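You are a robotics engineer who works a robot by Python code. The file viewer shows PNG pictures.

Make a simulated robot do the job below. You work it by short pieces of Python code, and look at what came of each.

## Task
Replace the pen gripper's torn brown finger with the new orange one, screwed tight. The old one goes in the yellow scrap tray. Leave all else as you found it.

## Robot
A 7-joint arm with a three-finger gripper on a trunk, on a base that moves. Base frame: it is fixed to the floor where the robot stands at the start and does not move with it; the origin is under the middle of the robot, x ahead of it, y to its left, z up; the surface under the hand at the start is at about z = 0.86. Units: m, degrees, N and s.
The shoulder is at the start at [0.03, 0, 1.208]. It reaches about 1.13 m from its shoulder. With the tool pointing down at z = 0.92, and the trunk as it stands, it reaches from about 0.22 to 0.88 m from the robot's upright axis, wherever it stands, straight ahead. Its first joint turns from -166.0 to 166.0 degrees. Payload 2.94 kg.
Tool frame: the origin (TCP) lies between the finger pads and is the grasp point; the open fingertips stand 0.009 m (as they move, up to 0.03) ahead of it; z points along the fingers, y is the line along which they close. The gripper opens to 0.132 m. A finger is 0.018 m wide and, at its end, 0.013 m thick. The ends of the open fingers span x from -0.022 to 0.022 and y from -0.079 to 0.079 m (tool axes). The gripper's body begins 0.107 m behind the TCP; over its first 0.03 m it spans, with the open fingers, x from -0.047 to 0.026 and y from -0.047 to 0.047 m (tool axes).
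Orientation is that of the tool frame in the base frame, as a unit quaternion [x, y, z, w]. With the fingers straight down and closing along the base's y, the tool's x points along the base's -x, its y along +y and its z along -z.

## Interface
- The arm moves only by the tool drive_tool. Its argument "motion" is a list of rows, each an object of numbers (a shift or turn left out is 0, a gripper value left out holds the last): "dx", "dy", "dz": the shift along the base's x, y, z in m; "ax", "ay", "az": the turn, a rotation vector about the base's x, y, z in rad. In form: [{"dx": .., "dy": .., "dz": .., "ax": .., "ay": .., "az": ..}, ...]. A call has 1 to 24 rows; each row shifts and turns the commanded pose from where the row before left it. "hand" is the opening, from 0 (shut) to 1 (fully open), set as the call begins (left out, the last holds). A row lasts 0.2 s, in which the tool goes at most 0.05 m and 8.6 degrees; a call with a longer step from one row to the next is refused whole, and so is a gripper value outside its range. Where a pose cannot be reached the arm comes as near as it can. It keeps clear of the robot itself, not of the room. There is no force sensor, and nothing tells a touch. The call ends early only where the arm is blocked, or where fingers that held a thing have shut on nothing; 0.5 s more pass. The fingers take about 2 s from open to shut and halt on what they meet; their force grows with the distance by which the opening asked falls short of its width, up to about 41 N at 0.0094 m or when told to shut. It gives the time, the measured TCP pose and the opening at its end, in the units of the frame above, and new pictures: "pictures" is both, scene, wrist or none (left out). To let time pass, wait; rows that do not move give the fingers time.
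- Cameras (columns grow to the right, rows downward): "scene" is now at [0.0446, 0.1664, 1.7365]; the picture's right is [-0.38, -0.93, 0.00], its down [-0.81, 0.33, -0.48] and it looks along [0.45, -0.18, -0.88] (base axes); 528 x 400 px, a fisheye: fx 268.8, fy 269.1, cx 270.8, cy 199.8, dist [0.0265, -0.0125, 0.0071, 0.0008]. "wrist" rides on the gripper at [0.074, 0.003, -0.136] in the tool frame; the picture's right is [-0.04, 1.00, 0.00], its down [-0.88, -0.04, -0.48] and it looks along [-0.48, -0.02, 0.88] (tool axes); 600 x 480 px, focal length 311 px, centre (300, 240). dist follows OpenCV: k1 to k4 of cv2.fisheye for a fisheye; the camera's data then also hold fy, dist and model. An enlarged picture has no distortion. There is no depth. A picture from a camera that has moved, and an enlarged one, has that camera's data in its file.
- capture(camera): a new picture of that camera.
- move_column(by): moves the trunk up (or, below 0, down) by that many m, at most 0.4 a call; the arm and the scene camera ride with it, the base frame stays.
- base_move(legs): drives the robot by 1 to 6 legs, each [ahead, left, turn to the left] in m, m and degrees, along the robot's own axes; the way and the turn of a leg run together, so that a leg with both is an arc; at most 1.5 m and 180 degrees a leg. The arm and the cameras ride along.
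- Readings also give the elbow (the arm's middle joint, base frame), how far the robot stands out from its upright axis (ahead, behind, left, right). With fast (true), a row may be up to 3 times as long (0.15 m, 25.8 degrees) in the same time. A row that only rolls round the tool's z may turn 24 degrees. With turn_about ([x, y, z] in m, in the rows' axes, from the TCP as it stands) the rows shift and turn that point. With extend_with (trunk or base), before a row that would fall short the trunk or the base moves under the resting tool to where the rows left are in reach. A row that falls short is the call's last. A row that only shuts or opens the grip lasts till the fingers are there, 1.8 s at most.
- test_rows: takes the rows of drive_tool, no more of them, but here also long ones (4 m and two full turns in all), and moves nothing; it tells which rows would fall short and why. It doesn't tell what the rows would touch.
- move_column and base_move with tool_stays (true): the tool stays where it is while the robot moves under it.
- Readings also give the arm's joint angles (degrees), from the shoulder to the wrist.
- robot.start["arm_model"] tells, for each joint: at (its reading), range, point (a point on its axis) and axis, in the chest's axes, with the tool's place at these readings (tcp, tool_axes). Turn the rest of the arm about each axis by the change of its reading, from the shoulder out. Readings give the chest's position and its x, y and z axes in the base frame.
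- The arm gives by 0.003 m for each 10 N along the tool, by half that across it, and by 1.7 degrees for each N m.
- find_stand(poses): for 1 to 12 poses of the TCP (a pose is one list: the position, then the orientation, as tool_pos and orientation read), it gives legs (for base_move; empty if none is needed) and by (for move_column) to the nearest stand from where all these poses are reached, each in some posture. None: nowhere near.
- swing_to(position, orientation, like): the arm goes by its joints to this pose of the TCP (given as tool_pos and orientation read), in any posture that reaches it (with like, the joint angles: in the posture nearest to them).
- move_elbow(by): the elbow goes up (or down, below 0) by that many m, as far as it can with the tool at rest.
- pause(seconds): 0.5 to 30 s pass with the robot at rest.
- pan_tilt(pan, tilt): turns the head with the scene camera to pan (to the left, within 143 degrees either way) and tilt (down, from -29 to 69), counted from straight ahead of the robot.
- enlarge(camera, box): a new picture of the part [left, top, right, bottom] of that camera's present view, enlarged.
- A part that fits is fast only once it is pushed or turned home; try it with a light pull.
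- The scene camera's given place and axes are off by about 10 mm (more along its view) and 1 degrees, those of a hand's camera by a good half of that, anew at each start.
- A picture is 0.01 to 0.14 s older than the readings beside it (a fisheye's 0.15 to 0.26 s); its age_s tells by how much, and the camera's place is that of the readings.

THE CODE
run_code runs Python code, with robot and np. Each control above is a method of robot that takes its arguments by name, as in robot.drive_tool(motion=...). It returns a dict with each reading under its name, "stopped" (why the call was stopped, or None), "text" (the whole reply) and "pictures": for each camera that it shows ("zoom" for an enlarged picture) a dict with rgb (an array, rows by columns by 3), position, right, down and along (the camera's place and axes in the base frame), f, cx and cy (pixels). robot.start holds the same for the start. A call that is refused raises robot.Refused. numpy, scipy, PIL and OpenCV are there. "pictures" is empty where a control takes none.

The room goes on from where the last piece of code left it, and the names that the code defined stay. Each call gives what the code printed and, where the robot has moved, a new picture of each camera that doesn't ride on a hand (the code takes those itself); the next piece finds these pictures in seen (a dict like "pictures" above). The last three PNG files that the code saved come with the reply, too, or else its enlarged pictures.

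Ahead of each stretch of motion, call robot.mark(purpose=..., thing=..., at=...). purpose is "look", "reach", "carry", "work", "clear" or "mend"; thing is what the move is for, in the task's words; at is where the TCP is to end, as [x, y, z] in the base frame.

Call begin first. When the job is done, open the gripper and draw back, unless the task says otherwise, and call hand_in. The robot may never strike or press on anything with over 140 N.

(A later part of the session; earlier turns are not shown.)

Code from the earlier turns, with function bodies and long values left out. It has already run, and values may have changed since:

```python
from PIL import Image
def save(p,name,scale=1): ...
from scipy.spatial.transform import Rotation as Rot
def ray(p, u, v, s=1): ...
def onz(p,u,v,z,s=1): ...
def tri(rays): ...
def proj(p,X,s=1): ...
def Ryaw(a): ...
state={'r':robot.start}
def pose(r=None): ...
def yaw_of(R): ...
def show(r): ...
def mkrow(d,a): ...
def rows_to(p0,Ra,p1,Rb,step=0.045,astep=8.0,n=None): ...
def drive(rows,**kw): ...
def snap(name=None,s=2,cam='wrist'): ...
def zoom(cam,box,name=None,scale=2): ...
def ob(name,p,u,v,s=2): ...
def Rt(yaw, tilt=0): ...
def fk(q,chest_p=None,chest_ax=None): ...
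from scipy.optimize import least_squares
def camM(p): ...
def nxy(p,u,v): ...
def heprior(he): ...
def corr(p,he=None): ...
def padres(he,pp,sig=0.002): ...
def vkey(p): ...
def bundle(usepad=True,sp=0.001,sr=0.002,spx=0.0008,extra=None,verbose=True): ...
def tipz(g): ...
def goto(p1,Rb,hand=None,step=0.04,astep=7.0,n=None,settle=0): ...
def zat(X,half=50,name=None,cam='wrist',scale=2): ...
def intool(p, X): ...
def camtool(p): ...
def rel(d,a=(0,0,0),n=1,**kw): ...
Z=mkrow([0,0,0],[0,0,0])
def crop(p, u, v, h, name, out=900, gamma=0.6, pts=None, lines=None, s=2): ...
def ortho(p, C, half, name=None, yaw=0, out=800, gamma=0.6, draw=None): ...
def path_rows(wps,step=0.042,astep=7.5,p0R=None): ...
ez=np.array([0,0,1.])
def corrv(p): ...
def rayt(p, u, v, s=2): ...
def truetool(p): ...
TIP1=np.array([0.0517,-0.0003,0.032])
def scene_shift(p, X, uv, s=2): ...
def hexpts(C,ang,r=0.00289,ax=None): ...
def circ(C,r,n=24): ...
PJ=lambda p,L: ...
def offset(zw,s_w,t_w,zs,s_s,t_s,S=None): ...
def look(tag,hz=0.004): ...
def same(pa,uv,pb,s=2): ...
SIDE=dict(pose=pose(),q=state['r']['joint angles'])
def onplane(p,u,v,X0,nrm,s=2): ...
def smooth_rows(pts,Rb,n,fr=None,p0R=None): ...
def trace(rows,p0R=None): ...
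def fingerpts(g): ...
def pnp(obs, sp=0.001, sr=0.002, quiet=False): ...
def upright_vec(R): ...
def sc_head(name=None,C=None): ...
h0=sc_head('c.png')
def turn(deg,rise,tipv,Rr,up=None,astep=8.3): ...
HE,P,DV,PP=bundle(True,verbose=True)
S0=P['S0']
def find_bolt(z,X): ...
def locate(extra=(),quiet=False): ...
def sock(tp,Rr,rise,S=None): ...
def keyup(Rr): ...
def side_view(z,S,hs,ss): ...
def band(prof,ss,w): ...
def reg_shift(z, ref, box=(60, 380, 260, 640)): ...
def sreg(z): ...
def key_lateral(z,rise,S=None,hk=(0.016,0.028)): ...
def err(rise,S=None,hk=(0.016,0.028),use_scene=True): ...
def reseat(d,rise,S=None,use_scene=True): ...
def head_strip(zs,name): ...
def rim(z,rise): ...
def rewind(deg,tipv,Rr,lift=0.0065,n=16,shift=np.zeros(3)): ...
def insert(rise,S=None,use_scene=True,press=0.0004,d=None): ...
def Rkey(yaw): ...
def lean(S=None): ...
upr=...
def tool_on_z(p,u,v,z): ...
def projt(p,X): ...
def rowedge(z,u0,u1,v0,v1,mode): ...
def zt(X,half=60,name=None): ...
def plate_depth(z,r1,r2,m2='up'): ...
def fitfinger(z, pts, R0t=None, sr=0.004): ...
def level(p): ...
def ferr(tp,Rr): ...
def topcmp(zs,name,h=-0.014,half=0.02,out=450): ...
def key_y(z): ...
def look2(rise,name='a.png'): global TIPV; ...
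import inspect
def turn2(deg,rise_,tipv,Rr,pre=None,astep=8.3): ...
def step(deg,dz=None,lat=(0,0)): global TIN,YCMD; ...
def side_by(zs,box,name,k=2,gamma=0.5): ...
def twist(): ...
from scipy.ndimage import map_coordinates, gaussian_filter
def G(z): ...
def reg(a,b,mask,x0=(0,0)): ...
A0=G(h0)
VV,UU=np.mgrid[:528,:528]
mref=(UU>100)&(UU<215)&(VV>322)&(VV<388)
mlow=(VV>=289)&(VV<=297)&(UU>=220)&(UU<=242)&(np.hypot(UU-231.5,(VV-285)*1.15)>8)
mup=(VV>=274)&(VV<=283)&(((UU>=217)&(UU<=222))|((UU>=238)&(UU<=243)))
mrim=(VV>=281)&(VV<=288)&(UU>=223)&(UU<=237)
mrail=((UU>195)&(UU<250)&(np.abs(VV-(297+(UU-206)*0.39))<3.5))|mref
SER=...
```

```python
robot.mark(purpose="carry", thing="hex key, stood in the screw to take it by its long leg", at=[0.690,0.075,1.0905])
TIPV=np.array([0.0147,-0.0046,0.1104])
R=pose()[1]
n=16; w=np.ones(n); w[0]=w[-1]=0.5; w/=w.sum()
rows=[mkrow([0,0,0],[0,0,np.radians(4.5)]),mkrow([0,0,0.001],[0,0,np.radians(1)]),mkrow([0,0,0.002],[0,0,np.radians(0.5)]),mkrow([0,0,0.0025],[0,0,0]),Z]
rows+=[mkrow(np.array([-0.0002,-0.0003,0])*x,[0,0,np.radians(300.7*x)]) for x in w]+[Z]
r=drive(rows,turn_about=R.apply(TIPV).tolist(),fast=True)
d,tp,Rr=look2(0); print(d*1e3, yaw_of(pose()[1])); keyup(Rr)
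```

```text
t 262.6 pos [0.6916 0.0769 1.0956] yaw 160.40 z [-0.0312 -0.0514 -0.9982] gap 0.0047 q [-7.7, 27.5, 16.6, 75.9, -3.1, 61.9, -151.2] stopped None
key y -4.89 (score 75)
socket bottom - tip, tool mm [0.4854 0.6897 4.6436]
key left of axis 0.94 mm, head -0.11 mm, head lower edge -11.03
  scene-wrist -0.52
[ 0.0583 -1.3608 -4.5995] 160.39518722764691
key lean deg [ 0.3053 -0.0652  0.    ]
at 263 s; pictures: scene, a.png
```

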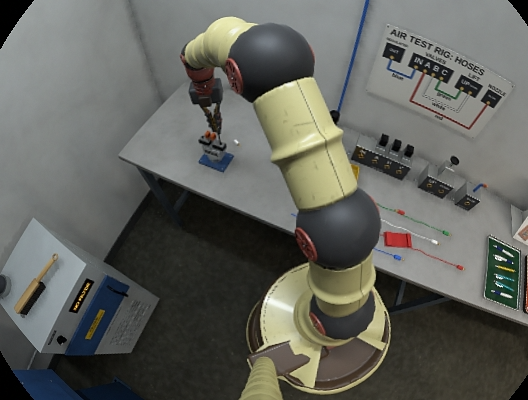

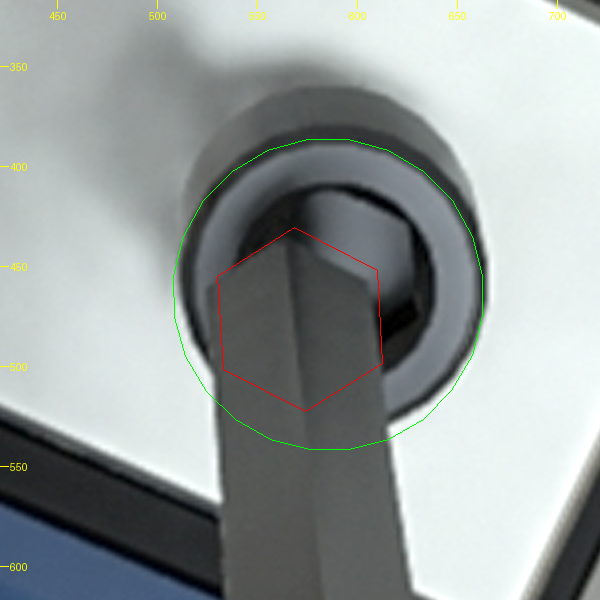

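```python
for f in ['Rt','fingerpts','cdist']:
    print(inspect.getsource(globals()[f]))
PSI=70
Rs=Rt(PSI,-78.15); hd=np.array([np.cos(np.radians(PSI)),np.sin(np.radians(PSI)),0])
ps=S0-0.0036*ez-Rs.apply(TIP1); print(ps, SIDE['pose'][1].inv().apply(S0-0.0036*ez-SIDE['pose'][0]))
p,R=pose()
rows=smooth_rows([p+[0,0,0.03]-0.008*hd, ps-0.06*hd+0.06*ez, ps-0.055*hd+0.012*ez, ps-0.03*hd+0.005*ez],Rs,22,fr=[0.08,0.52,0.95,1])
print(robot.test_rows(motion=rows)['text'])
am=robot.start['arm_model']; print(am)
```

```text
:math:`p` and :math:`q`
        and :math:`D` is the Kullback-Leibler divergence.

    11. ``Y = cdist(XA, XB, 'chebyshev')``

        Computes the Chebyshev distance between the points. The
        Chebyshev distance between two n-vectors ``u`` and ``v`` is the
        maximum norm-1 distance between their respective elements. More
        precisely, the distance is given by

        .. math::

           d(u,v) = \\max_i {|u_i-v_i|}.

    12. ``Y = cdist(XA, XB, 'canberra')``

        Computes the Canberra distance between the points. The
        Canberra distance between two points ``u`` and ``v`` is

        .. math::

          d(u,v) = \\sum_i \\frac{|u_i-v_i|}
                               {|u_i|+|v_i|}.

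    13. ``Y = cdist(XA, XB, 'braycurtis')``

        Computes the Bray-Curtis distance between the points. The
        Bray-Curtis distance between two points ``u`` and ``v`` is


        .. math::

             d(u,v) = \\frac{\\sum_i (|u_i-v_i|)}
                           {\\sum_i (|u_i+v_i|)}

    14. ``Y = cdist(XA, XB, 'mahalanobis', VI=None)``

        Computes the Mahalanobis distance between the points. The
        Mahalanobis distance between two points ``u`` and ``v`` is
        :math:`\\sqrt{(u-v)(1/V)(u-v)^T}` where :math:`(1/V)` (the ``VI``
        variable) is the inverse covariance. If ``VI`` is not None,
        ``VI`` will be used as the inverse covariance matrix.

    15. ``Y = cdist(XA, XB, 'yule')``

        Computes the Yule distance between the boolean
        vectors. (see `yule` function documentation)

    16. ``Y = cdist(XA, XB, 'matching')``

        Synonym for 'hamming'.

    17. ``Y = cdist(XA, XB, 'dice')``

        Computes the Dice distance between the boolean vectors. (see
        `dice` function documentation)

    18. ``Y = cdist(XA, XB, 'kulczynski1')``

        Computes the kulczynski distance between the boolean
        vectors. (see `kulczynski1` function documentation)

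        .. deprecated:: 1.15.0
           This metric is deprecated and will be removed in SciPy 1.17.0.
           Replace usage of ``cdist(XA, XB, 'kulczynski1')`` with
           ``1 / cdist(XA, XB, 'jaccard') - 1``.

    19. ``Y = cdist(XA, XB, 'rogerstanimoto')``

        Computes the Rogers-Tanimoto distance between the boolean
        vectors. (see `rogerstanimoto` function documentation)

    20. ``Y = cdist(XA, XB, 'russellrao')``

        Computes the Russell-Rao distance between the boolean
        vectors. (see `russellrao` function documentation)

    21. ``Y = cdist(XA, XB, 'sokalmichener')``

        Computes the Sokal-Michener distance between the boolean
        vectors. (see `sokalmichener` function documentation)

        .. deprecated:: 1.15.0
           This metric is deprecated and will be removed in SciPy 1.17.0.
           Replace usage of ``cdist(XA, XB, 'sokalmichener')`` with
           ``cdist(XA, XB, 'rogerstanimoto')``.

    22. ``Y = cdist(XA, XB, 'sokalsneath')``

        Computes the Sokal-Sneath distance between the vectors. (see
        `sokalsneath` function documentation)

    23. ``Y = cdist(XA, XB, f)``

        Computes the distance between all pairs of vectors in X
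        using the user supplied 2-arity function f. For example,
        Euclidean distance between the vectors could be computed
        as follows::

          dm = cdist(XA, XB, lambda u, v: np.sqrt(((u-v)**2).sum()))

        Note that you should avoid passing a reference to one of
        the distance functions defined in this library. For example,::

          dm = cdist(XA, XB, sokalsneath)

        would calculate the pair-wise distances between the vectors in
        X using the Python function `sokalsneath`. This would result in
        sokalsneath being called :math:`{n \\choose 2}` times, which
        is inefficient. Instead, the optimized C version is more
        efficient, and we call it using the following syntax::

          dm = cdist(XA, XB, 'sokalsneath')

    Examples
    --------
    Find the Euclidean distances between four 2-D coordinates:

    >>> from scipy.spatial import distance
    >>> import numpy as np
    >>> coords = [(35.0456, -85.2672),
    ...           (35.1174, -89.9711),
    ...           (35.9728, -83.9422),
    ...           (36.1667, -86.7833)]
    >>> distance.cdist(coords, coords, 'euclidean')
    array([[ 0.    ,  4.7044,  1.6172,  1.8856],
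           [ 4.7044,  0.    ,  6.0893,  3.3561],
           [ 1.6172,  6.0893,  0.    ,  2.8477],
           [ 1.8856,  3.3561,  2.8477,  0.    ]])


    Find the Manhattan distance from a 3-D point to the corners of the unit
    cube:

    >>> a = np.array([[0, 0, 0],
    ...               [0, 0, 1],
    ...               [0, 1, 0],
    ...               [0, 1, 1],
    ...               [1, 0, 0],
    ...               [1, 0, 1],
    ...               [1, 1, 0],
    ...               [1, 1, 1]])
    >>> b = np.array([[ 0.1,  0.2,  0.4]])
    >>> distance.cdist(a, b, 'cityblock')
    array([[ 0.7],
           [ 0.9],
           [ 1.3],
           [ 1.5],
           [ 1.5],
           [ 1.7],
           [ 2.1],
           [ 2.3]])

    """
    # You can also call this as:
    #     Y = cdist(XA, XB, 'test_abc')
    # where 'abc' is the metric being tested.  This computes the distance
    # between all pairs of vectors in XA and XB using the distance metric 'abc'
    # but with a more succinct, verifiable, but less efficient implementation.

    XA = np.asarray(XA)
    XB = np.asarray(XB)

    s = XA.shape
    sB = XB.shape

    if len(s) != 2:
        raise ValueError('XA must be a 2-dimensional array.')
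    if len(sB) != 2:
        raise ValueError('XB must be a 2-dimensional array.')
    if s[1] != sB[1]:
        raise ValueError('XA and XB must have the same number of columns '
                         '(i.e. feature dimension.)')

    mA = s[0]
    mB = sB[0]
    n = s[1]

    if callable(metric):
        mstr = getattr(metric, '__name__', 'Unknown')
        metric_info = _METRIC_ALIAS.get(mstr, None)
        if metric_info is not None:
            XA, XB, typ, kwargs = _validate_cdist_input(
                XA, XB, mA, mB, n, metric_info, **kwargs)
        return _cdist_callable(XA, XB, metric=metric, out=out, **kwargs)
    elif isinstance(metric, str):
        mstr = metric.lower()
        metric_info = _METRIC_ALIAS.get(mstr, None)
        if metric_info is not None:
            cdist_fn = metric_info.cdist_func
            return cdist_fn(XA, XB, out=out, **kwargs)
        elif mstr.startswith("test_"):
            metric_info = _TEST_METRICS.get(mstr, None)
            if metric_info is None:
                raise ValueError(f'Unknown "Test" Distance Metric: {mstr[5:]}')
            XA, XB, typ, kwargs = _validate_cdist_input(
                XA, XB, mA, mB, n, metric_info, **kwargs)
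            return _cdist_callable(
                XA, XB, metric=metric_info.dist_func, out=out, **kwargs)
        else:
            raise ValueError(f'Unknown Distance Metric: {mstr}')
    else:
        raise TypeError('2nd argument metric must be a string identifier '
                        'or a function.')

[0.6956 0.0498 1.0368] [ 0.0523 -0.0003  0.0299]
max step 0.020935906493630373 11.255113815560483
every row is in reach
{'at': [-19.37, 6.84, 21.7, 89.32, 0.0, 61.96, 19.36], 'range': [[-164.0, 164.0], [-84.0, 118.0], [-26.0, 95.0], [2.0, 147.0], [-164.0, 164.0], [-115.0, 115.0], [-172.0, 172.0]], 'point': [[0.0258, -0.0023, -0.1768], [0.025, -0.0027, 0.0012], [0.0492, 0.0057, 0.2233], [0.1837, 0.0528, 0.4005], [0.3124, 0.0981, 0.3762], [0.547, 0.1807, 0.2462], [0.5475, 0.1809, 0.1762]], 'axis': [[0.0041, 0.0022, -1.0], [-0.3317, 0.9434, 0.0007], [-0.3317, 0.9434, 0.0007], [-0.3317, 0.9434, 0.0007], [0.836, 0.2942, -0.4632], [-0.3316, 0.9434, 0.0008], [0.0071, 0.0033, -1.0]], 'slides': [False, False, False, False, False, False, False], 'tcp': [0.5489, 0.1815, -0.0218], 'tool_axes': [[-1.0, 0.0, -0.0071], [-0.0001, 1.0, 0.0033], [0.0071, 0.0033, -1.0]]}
at 263 s; pictures: scene
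```

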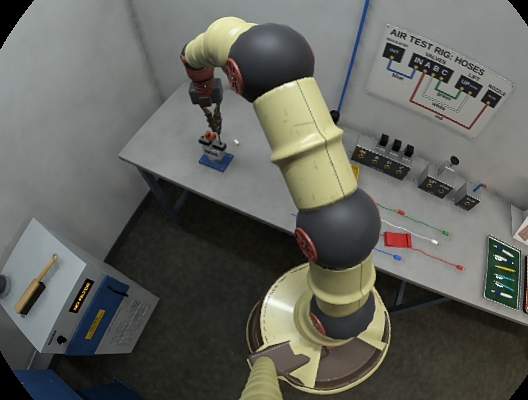

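```python
TIPV=np.array([0.0143,-0.0050,0.1104])
m=Rr.apply([0.0008,0.0012,0]); m[2]=0; print(m)
drive([mkrow(0.4*m,[0,0,0])]*2+[Z])
d,tp,Rr=look2(0); print(d*1e3)
```

```text
[ 0.0004 -0.0014  0.    ]
t 263.3 pos [0.6911 0.0766 1.0959] yaw 160.40 z [-0.0289 -0.0498 -0.9983] gap 0.0047 q [-7.6, 27.4, 16.6, 76.0, -3.1, 61.9, -151.2] stopped None
key y -4.99 (score 81)
socket bottom - tip, tool mm [1.2644 0.6354 5.2742]
key left of axis 1.50 mm, head -0.18 mm, head lower edge -10.96
  scene-wrist -0.98
[ 0.7618 -1.8877 -5.2375]
at 263 s; pictures: scene, a.png
```

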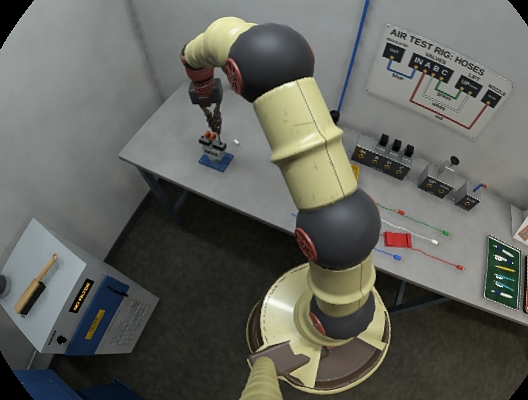

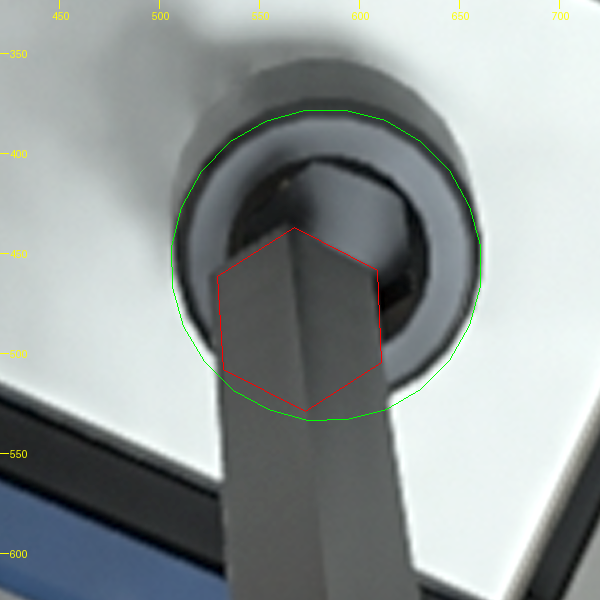

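```python
m=Rr.apply([0.00075,0.00075,0]); m[2]=-0.001; print(m)
drive([mkrow(0.5*m,[0,0,0])]*2+[Z])
d,tp,Rr=look2(0); print(d*1e3)
```

```text
[ 0.0005 -0.001  -0.001 ]
t 264.0 pos [0.6907 0.0746 1.0945] yaw 160.40 z [-0.0289 -0.0498 -0.9983] gap 0.0047 q [-7.5, 27.4, 16.7, 76.0, -3.1, 61.8, -151.3] stopped None
key y -4.89 (score 88)
socket bottom - tip, tool mm [ 0.5069 -1.3395  4.4364]
key left of axis -0.77 mm, head -0.12 mm, head lower edge -11.07
  scene-wrist -0.79
[ 0.7444  0.3841 -4.5132]
at 264 s; pictures: scene, a.png
```

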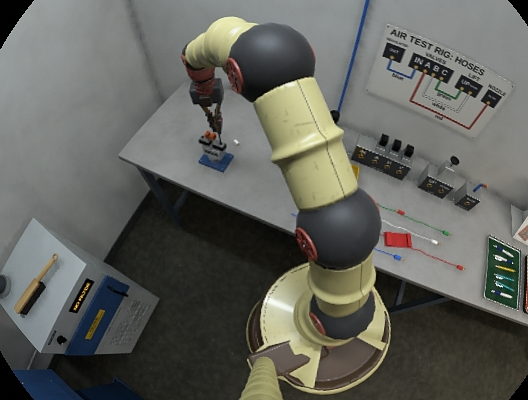

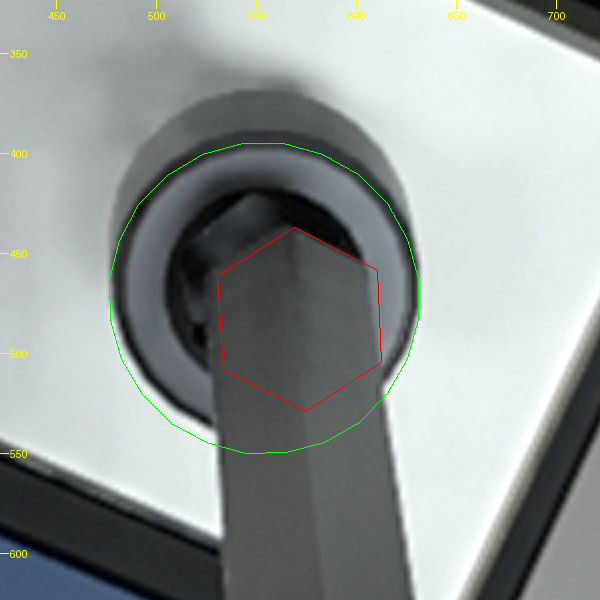

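```python
m=Rr.apply([0.0003,-0.0005,0]); m[2]=-0.0003
drive([mkrow(m,[0,0,0]),mkrow(-0.0008*ez,[0,0,0]),mkrow(-0.0013*ez,[0,0,0]),mkrow(-0.002*ez,[0,0,0])])
d,tp,Rr=look2(0); print(d*1e3); keyup(Rr)
```

```text
t 265.0 pos [0.6894 0.0739 1.0922] yaw 160.39 z [-0.0328 -0.0491 -0.9983] gap 0.0047 q [-7.3, 27.8, 16.7, 75.8, -2.9, 61.7, -151.6] stopped None
key y -5.19 (score 111)
socket bottom - tip, tool mm [-0.1944 -0.8125  1.77  ]
key left of axis -0.50 mm, head -0.08 mm, head lower edge -11.05
  scene-wrist -0.82
[-0.0219  0.2551 -1.8108]
key lean deg [-0.1117 -0.3716 -0.    ]
at 265 s; pictures: scene, a.png
```

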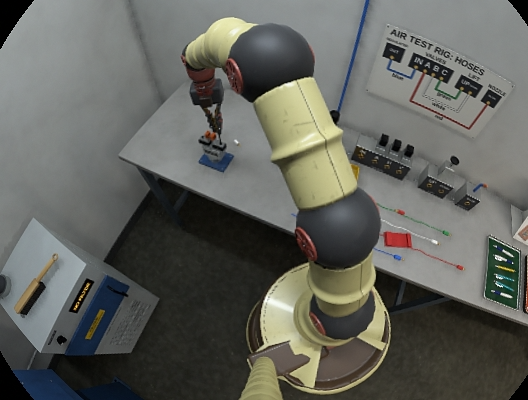

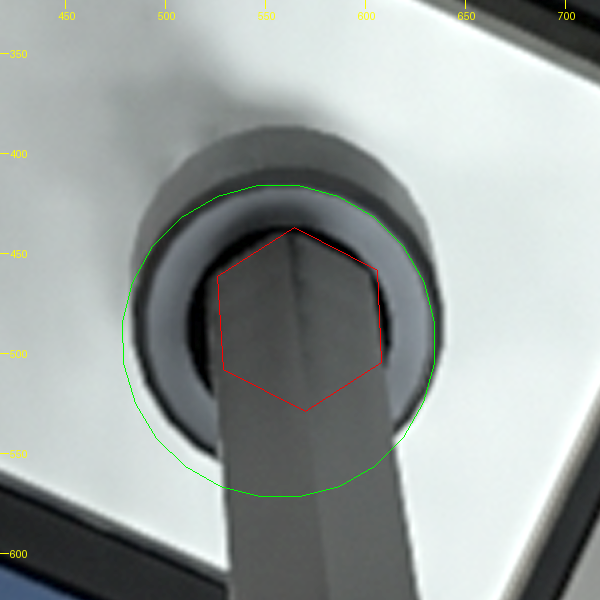

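```python
R=pose()[1]
drive([mkrow([0,0.0001,-0.0007],[0,0,np.radians(-0.5)])]*2,turn_about=R.apply(TIPV).tolist())
d,tp,Rr=look2(0); print(d*1e3); keyup(Rr)
hL=sc_head(); Image.fromarray(np.hstack([h0['rgb'],hL['rgb']])).save('b.png')
```

```text
t 265.7 pos [0.6916 0.0752 1.0889] yaw 159.80 z [-0.0397 -0.0518 -0.9979] gap 0.0047 q [-7.4, 28.2, 16.6, 75.4, -2.8, 62.0, -151.1] stopped None
key y -5.09 (score 111)
socket bottom - tip, tool mm [-0.1025 -0.3967 -0.3049]
key left of axis -0.29 mm, head -0.02 mm, head lower edge -10.95
  scene-wrist -0.65
[0.0085 0.0362 0.2823]
key lean deg [ 0.01   -0.7779  0.    ]
at 266 s; pictures: scene, a.png, b.png
```

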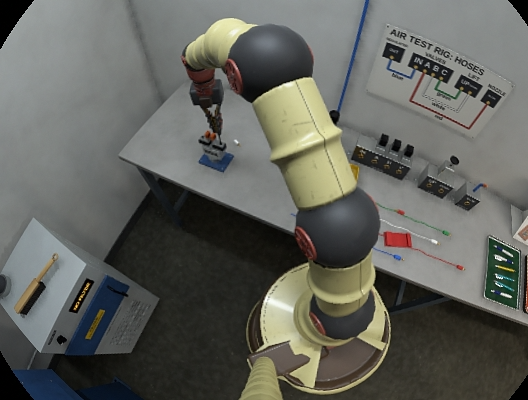

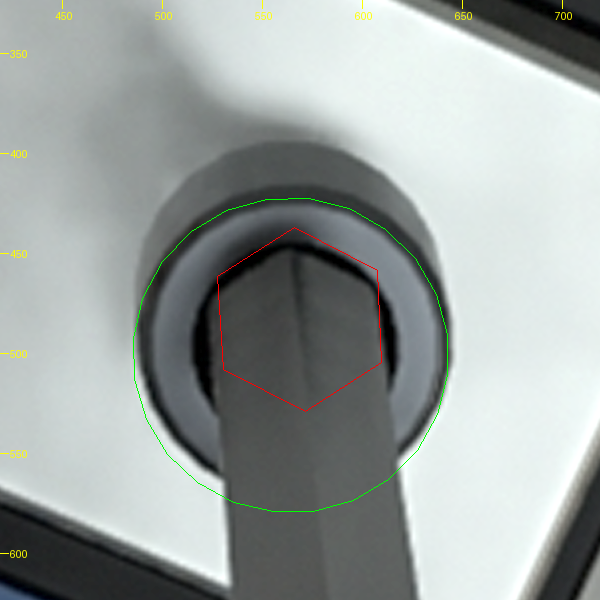

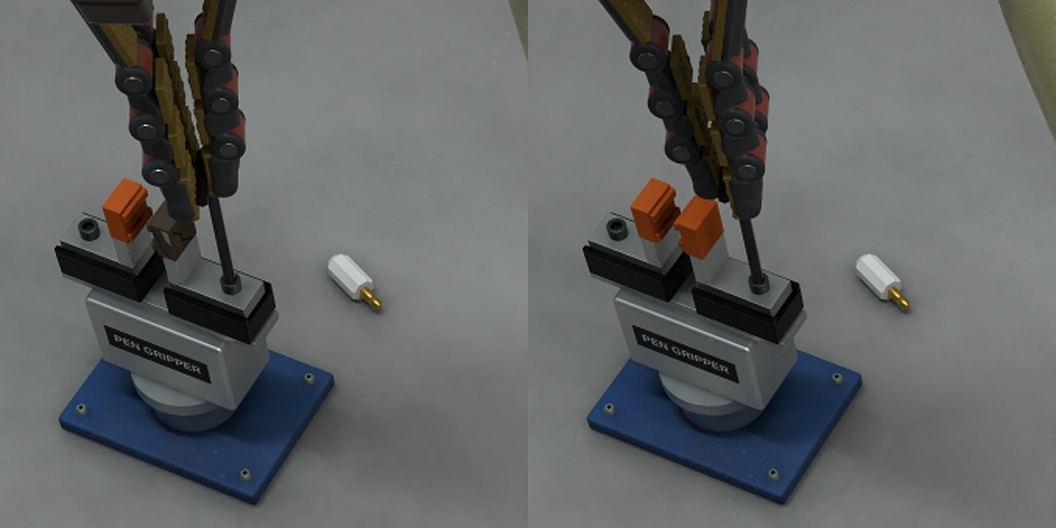

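```python
robot.mark(purpose="clear", thing="hex key standing in the screw", at=[0.689,0.068,1.119])
r=drive([Z,Z],hand=0.23)
z=zt(np.array([0.005,0,0.03]),130,'a.png'); hM=sc_head(); Image.fromarray(np.hstack([hL['rgb'],hM['rgb']])).save('b.png')
us=np.array([np.cos(np.radians(160)),np.sin(np.radians(160)),0])
B0=S0-0.0036*ez
def keypts(lean):
    a=np.radians(lean); up=np.cos(a)*ez+np.sin(a)*us; s=np.cos(a)*us-np.sin(a)*ez
    return np.array([B0+t*up for t in np.linspace(0,0.092,40)]+[B0+0.092*up+t*s for t in np.linspace(0,0.033,15)])
def boxdist(X,lo,hi): return np.linalg.norm(np.maximum(np.maximum(np.array(lo)-X,X-np.array(hi)),0),axis=1).min()
def clearance(p,R,pts,g):
    X=R.inv().apply(pts-p)
    return min(boxdist(X,[-0.022,g/2,-0.107],[0.022,g/2+0.022,0.031]),boxdist(X,[-0.012,-g/2-0.022,-0.107],[0.012,-g/2,0.031]),boxdist(X,[-0.05,-0.05,-0.25],[0.11,0.05,-0.10]))
p,R=pose()
ps=B0-Rs.apply([0.0523,-0.0003,0.0299]); print(ps)
ROWS=smooth_rows([p+[0,0,0.028]-0.006*hd, p+0.025*ez-0.05*hd, ps-0.05*hd+0.03*ez, ps-0.028*hd+0.002*ez],Rs,24,fr=[0.10,0.40,0.74,1])
print([round(clearance(a,b,keypts(6),0.030)*1e3,1) for a,b in trace(ROWS)])
print([round(clearance(a,b,upr,0.030)*1e3,1) for a,b in trace(ROWS)])
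print(clearance(ps,Rs,keypts(6),0.030),clearance(ps,Rs,upr,0.030))
print(robot.test_rows(motion=ROWS)['text'])
```

```text
t 266.8 pos [0.6911 0.0741 1.0881] yaw 159.81 z [-0.0325 -0.0572 -0.9978] gap 0.0298 q [-7.5, 27.8, 16.8, 75.9, -3.2, 61.4, -150.7] stopped None
[0.6963 0.0519 1.037 ]
max step 0.010792842110737664 6.837735429391277
[np.float64(13.5), np.float64(13.2), np.float64(13.6), np.float64(15.4), np.float64(17.0), np.float64(17.4), np.float64(15.9), np.float64(14.4), np.float64(15.6), np.float64(18.3), np.float64(21.9), np.float64(25.6), np.float64(27.6), np.float64(27.7), np.float64(27.3), np.float64(28.6), np.float64(31.9), np.float64(33.9), np.float64(34.2), np.float64(33.8), np.float64(31.0), np.float64(26.4), np.float64(20.4), np.float64(13.8)]
[np.float64(46.1), np.float64(52.9), np.float64(58.9), np.float64(63.8), np.float64(67.2), np.float64(68.8), np.float64(69.4), np.float64(70.6), np.float64(72.4), np.float64(74.5), np.float64(77.0), np.float64(78.7), np.float64(78.1), np.float64(74.7), np.float64(70.2), np.float64(65.7), np.float64(62.4), np.float64(60.0), np.float64(57.9), np.float64(55.0), np.float64(51.2), np.float64(46.5), np.float64(40.8), np.float64(34.1)]
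0.007312101651438517 0.006430261861740605
every row is in reach
at 267 s; pictures: scene, a.png, b.png
```

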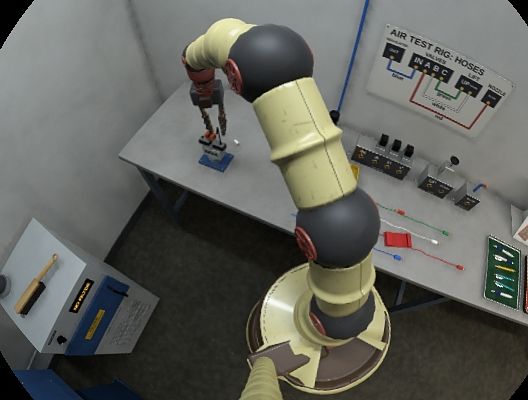

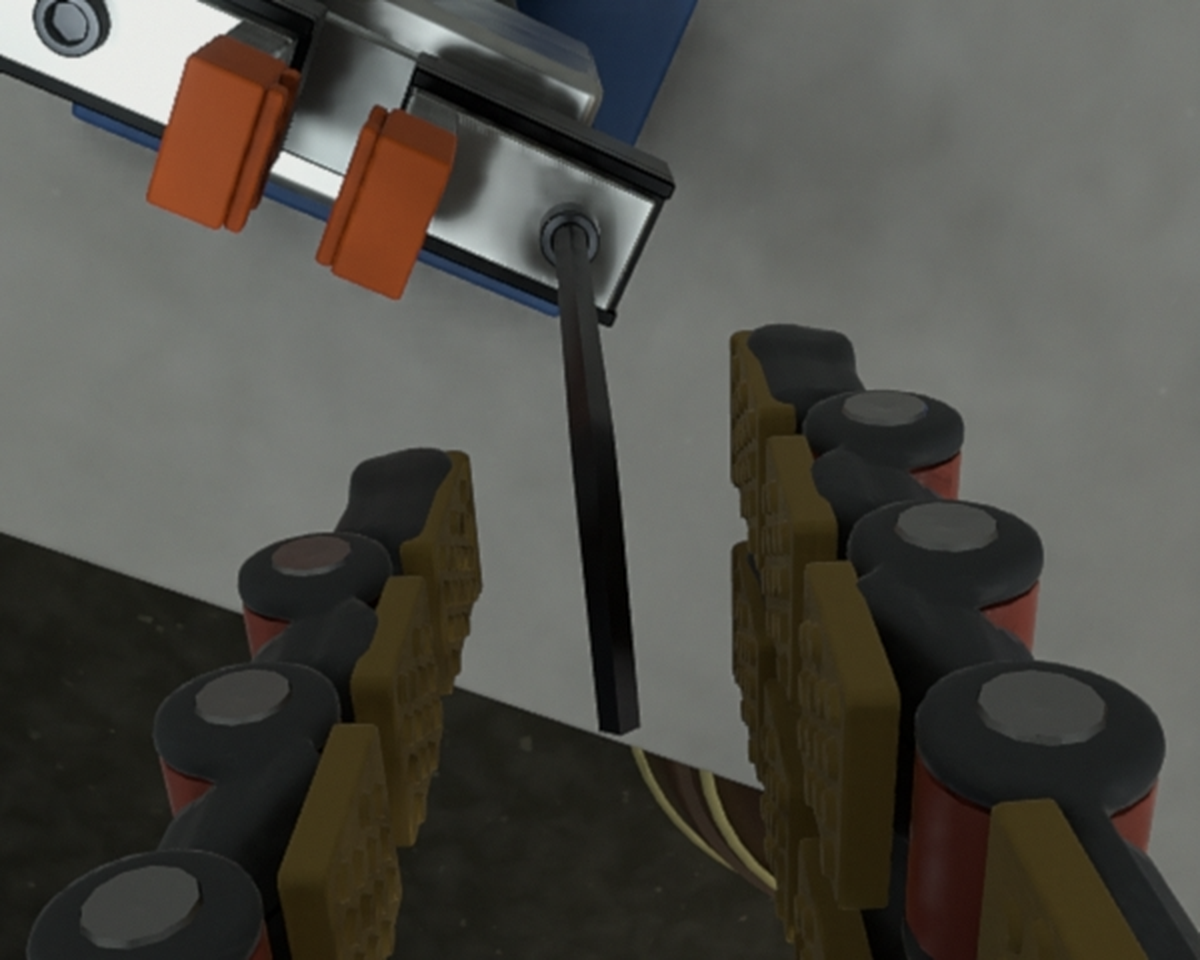

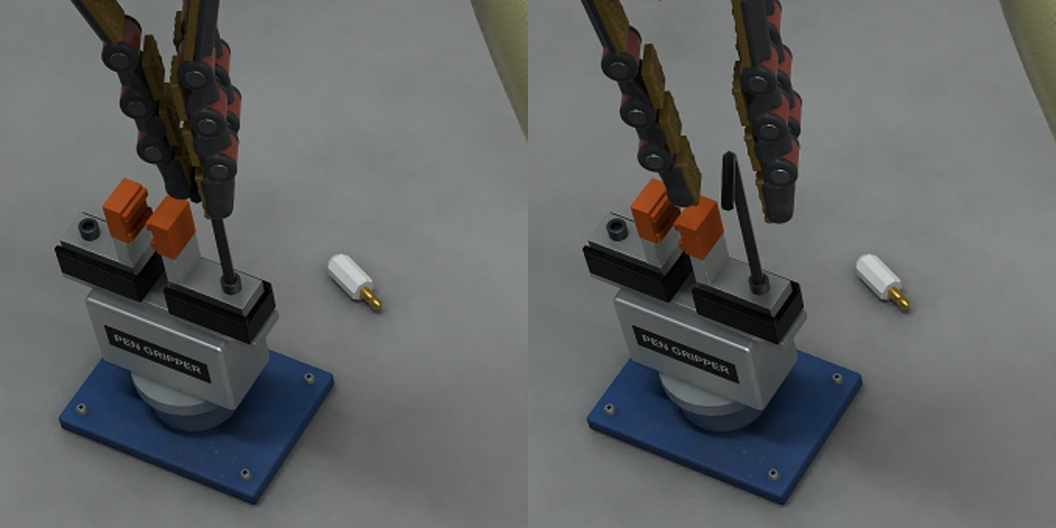

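```python
robot.mark(purpose="reach", thing="hex key's long leg", at=ps.round(4).tolist())
p,R=pose()
ROWS=smooth_rows([p+[0,0,0.034]-0.008*hd, p+0.028*ez-0.052*hd, ps-0.055*hd+0.032*ez, ps-0.030*hd+0.002*ez],Rs,23,fr=[0.09,0.40,0.75,1])
print([round(float(clearance(a,b,np.r_[keypts(6),keypts(0)],0.030))*1e3,1) for a,b in trace(ROWS)])
t=robot.test_rows(motion=ROWS)['text']; print(t)
if 'every row' in t:
    r=drive(ROWS+[Z])
    zs1=zat(S0+0.035*ez,130,'a.png'); hN=sc_head(); Image.fromarray(np.hstack([hM['rgb'],hN['rgb']])).save('b.png')
```

```text
max step 0.011460598028293047 7.3870805916645
[13.3, 12.8, 14.7, 17.8, 19.9, 20.0, 18.9, 18.9, 19.9, 21.5, 24.3, 27.0, 28.0, 28.2, 28.7, 31.5, 35.0, 36.4, 35.8, 33.7, 30.1, 23.2, 15.6]
every row is in reach
t 272.5 pos [0.6866 0.023  1.0391] yaw 67.82 z [ 0.3413  0.917  -0.2064] gap 0.0298 q [21.7, 38.1, 28.1, 83.9, 83.0, 80.4, -149.7] stopped None
at 273 s; pictures: scene, a.png, b.png
```

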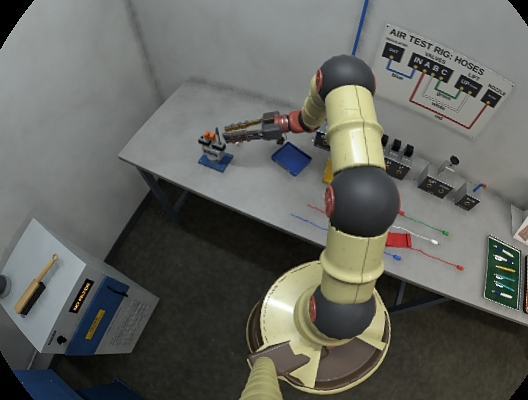

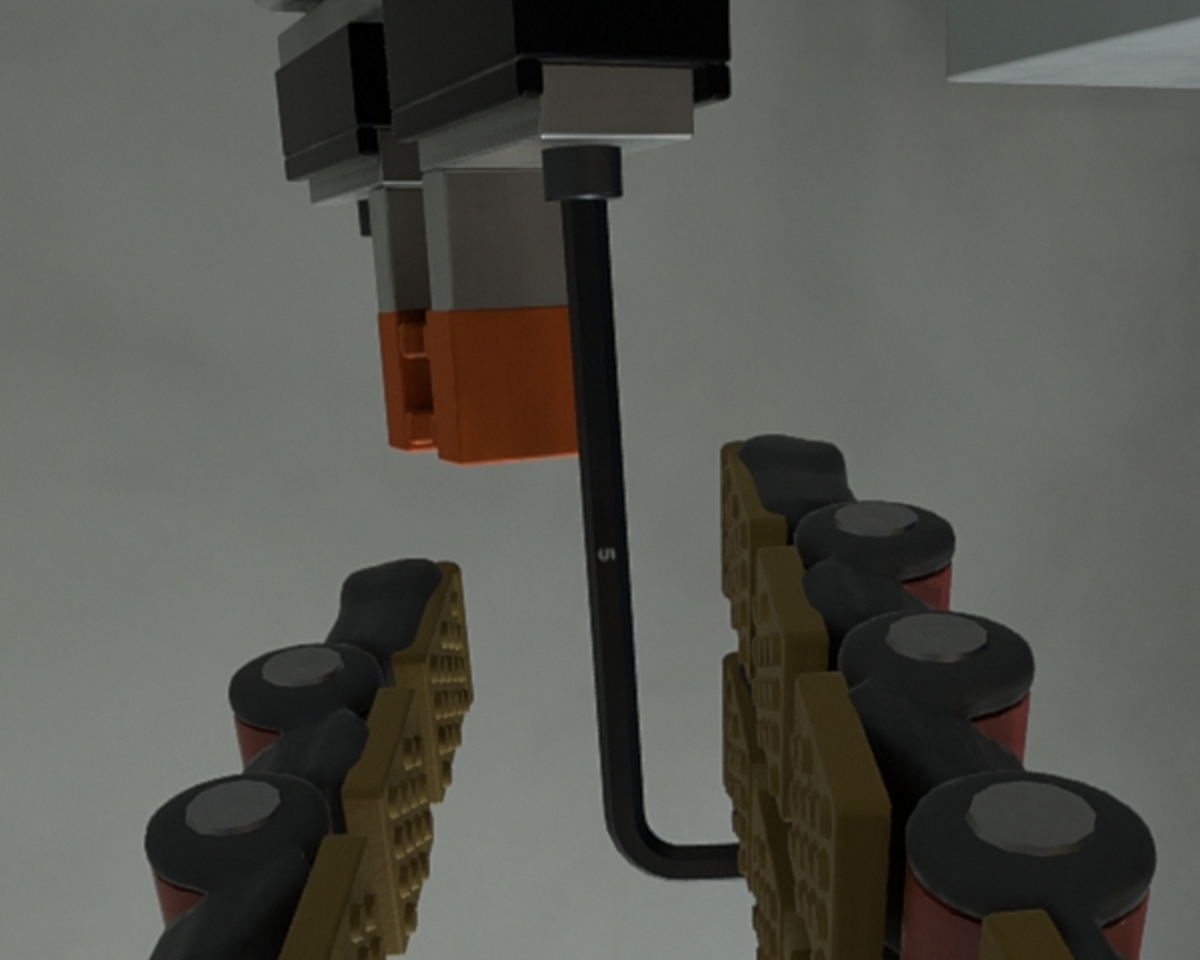

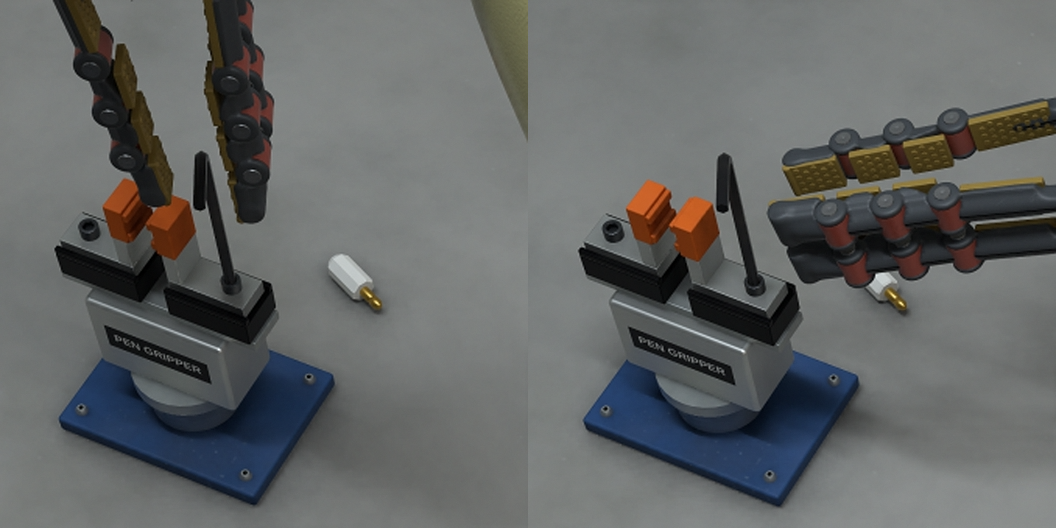

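```python
q=corr(zs1)
for k in ['S0','bf_t2','bf_s2','bf_u2','bf_c1','bf_c2']: print(k,np.round(np.array(proj(q,P[k]))*2,1))
obs=[(zs1,'bf_c2',541,135),(zs1,'bf_c1',693,134),(zs1,'bf_s2',452,309.5),(zs1,'bf_u2',441,170),(zs1,'bf_t2',460,463)]
tp,Rr=pnp(obs,sp=0.002,sr=0.002); print(tp,pose()[0])
print('socket bottom in tool',Rr.inv().apply(B0-tp)*1e3)
qs=sreg(hN); qw=corrv(zs1)
ss=np.arange(-80,81)*1e-4
for h in (0.01,0.03,0.05,0.06):
    a,l1=side_view(qs,S0,np.linspace(h-0.002,h+0.002,9),ss); k1=band(a.mean(0),ss,0.0054)
    a,l2=side_view(qw,S0,np.linspace(h-0.002,h+0.002,9),ss); k2=band(a.mean(0),ss,0.0056)
    xy=np.linalg.solve(np.array([l1[:2],l2[:2]]),[k1,k2]); print(h,'along',round(xy@hd[:2]*1e3,2),'left',round(xy@us[:2]*1e3,2))
zz=zat(S0,50,'a.png')
```

```text
S0 [585.2 193.4]
bf_t2 [465.7 454. ]
bf_s2 [455.4 304.5]
bf_u2 [446.7 163.1]
bf_c1 [699.4 131.2]
bf_c2 [549.9 129.4]
pnp [-0.3454  1.695  -0.4802] [-0.0206  0.1265 -0.0643] res 1.8
[0.6861 0.0235 1.0388] [0.6866 0.023  1.0391]
socket bottom in tool [47.7317 -0.0728 59.9173]
0.01 along -0.08 left 0.72
0.03 along -0.39 left 1.09
0.05 along -0.77 left 1.47
0.06 along 4.92 left 1.42
at 273 s; pictures: a.png
```

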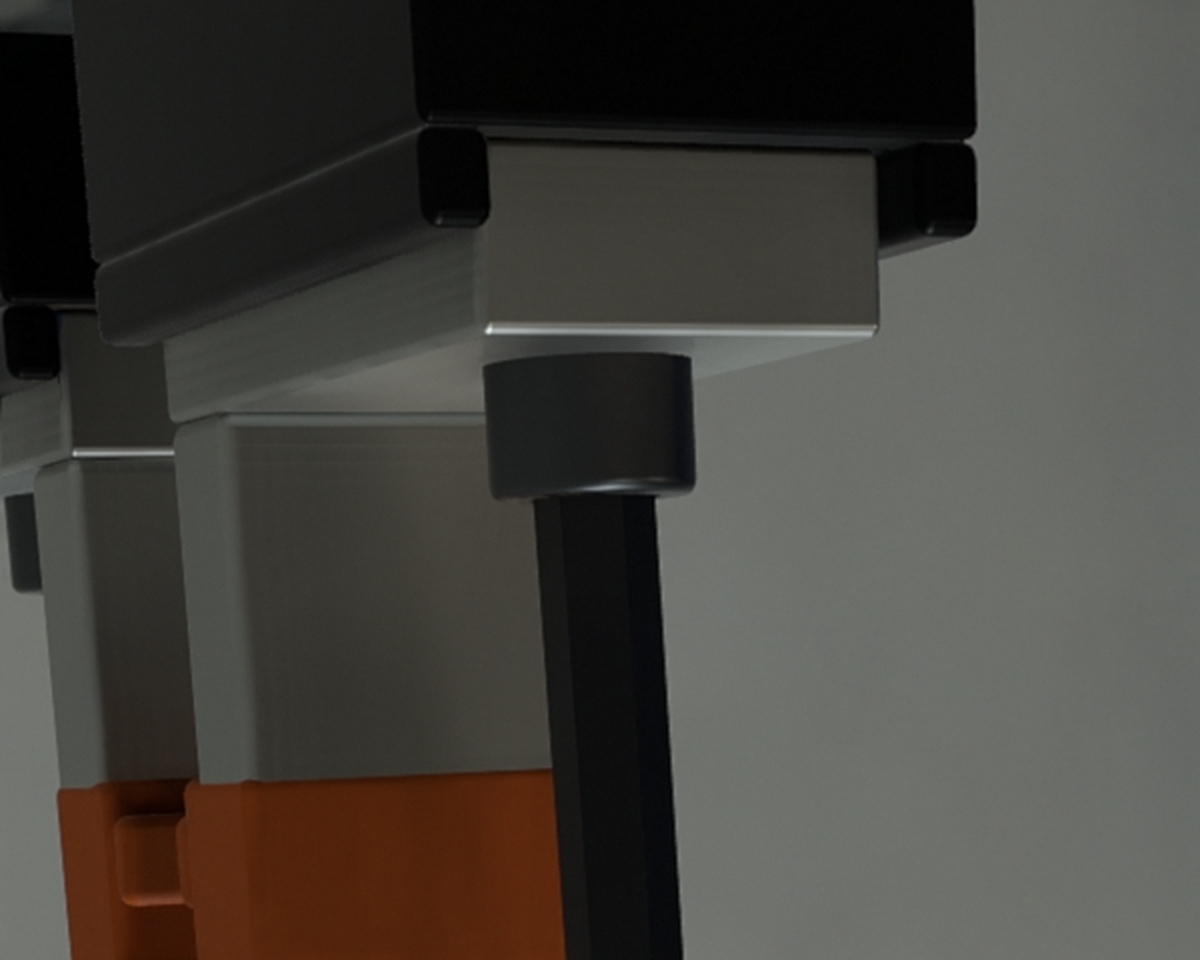

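```python
m=Rr.apply([-0.0046,0.0006,0.0272]); print(m)
r=drive([mkrow(m*f,[0,0,0]) for f in (0.25,0.33,0.27,0.15)])
zs2=zat(S0+0.035*ez,130,'c.png')
print('socket bottom in tool',pose()[1].inv().apply(B0-pose()[0]-(tp-np.array([0.6866,0.023,1.0391])))*1e3)
r=drive([Z],hand=0)
zs3=zat(S0+0.035*ez,130,'a.png'); hO=sc_head(); Image.fromarray(np.hstack([hN['rgb'],hO['rgb']])).save('b.png')
```

```text
[ 0.0091  0.026  -0.0012]
t 273.8 pos [0.6956 0.0488 1.038 ] yaw 68.30 z [ 0.3433  0.9164 -0.206 ] gap 0.0298 q [19.0, 38.1, 28.4, 83.7, 85.4, 79.0, -149.6] stopped None
socket bottom in tool [52.4492 -0.62   32.8234]
t 275.1 pos [0.6955 0.049  1.0382] yaw 67.33 z [ 0.3392  0.9177 -0.2067] gap 0.0061 q [19.0, 38.2, 28.4, 83.6, 85.3, 79.1, -149.4] stopped None
at 275 s; pictures: scene, c.png, a.png, b.png
```

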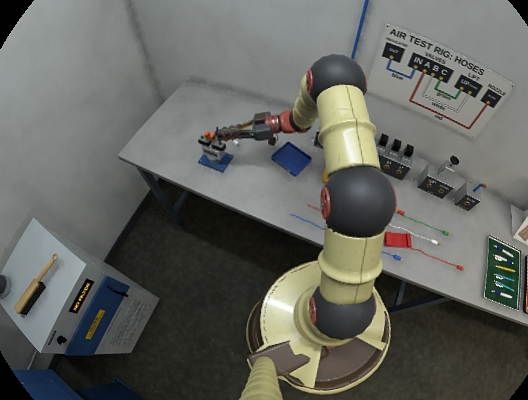

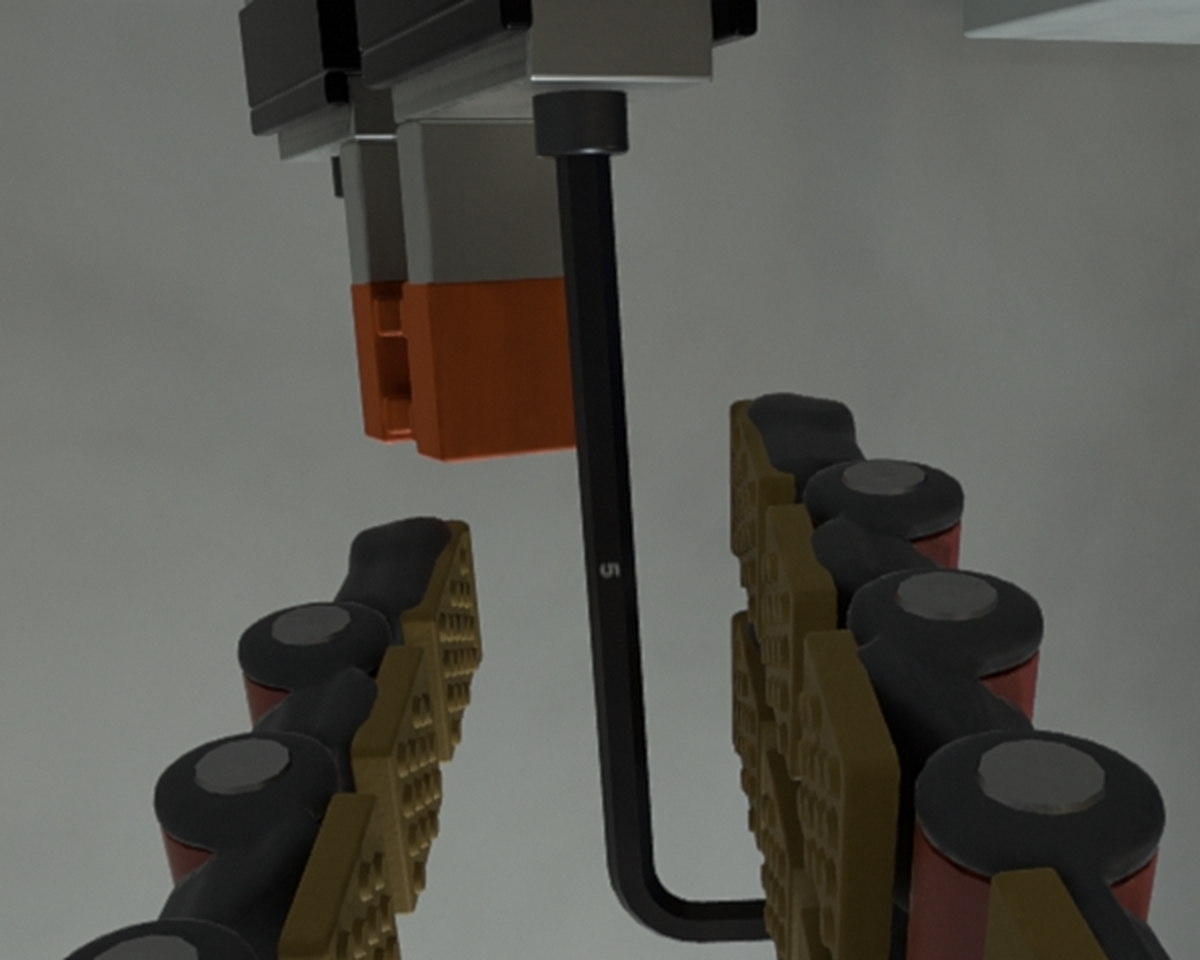

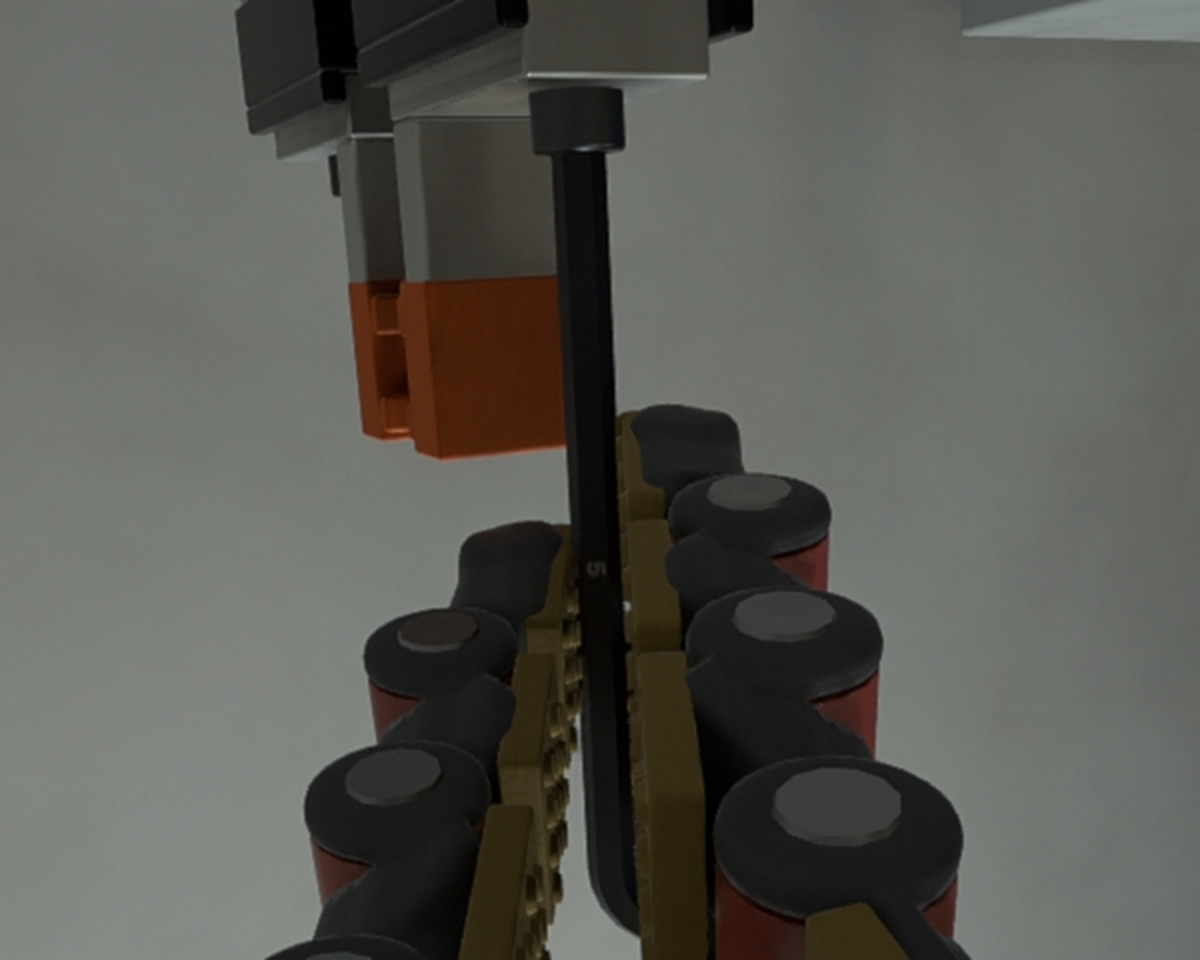

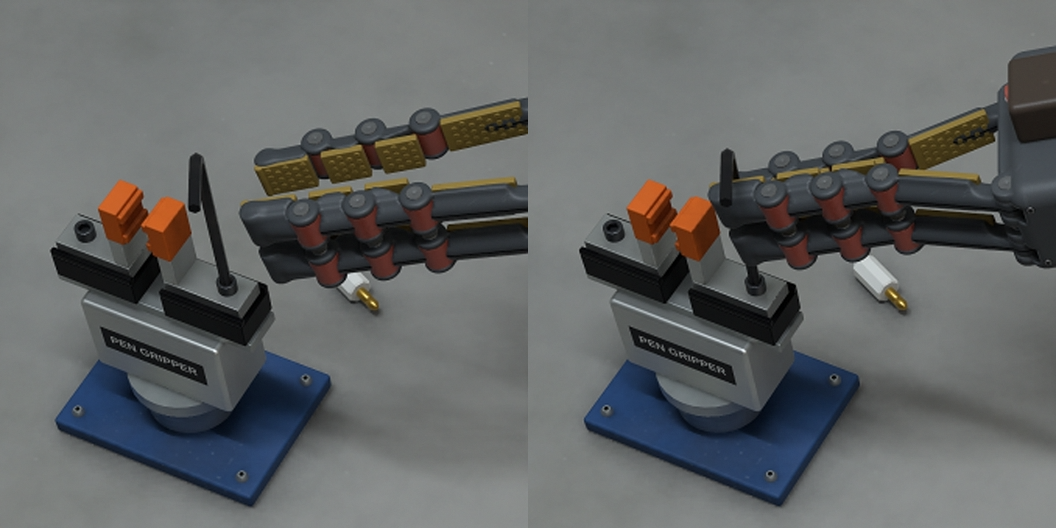

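```python
obs=[(zs3,'bf_c2',527,75),(zs3,'bf_c1',708,76),(zs3,'bf_s2',426,281),(zs3,'bf_u2',416,119),(zs3,'bf_t2',442,458)]
tp,Rr=pnp(obs,sp=0.002,sr=0.002)
qs=sreg(hO); qw=corrv(zs3); pts=[]
for h in (0.006,0.084):
    a,l1=side_view(qs,S0,np.linspace(h-0.001,h+0.001,9)+(0.004 if h>0.05 else 0),ss); k1=band(a.mean(0),ss,0.0054)
    a,l2=side_view(qw,S0,np.linspace(h-0.002,h+0.002,9)-(0.012 if h>0.05 else 0),ss); k2=band(a.mean(0),ss,0.0056) if h<0.05 else 0.0
    xy=np.linalg.solve(np.array([l1[:2],l2[:2]]),[k1,k2]); print(h,'along',round(xy@hd[:2]*1e3,2),'left',round(xy@us[:2]*1e3,2)); pts.append(S0+np.r_[xy,h])
crop(hO,410,440,170,'a.png',lines=[([np.array(proj(qs,S0+h*ez))*2 for h in (0,0.0884)]+[np.array(proj(qs,S0+0.0884*ez+0.033*us))*2],'red')])
A,Bc=[Rr.inv().apply(x-tp) for x in pts]; print(A*1e3,Bc*1e3,np.degrees(np.arctan2(A[2]-Bc[2],A[0]-Bc[0])))
zr=zat(np.array([0.15,-0.41,0.87]),30,'b.png',cam='scene')
```

```text
pnp [-0.6838  1.1353 -0.6746] [-0.0121  0.1389 -0.093 ] res 2.0
0.006 along -0.07 left 0.36
0.084 along -0.45 left 0.02
[42.997  -0.2604 30.4836] [-33.1881   0.0901  13.7513] 12.387056674512154
at 275 s; pictures: a.png, b.png
```

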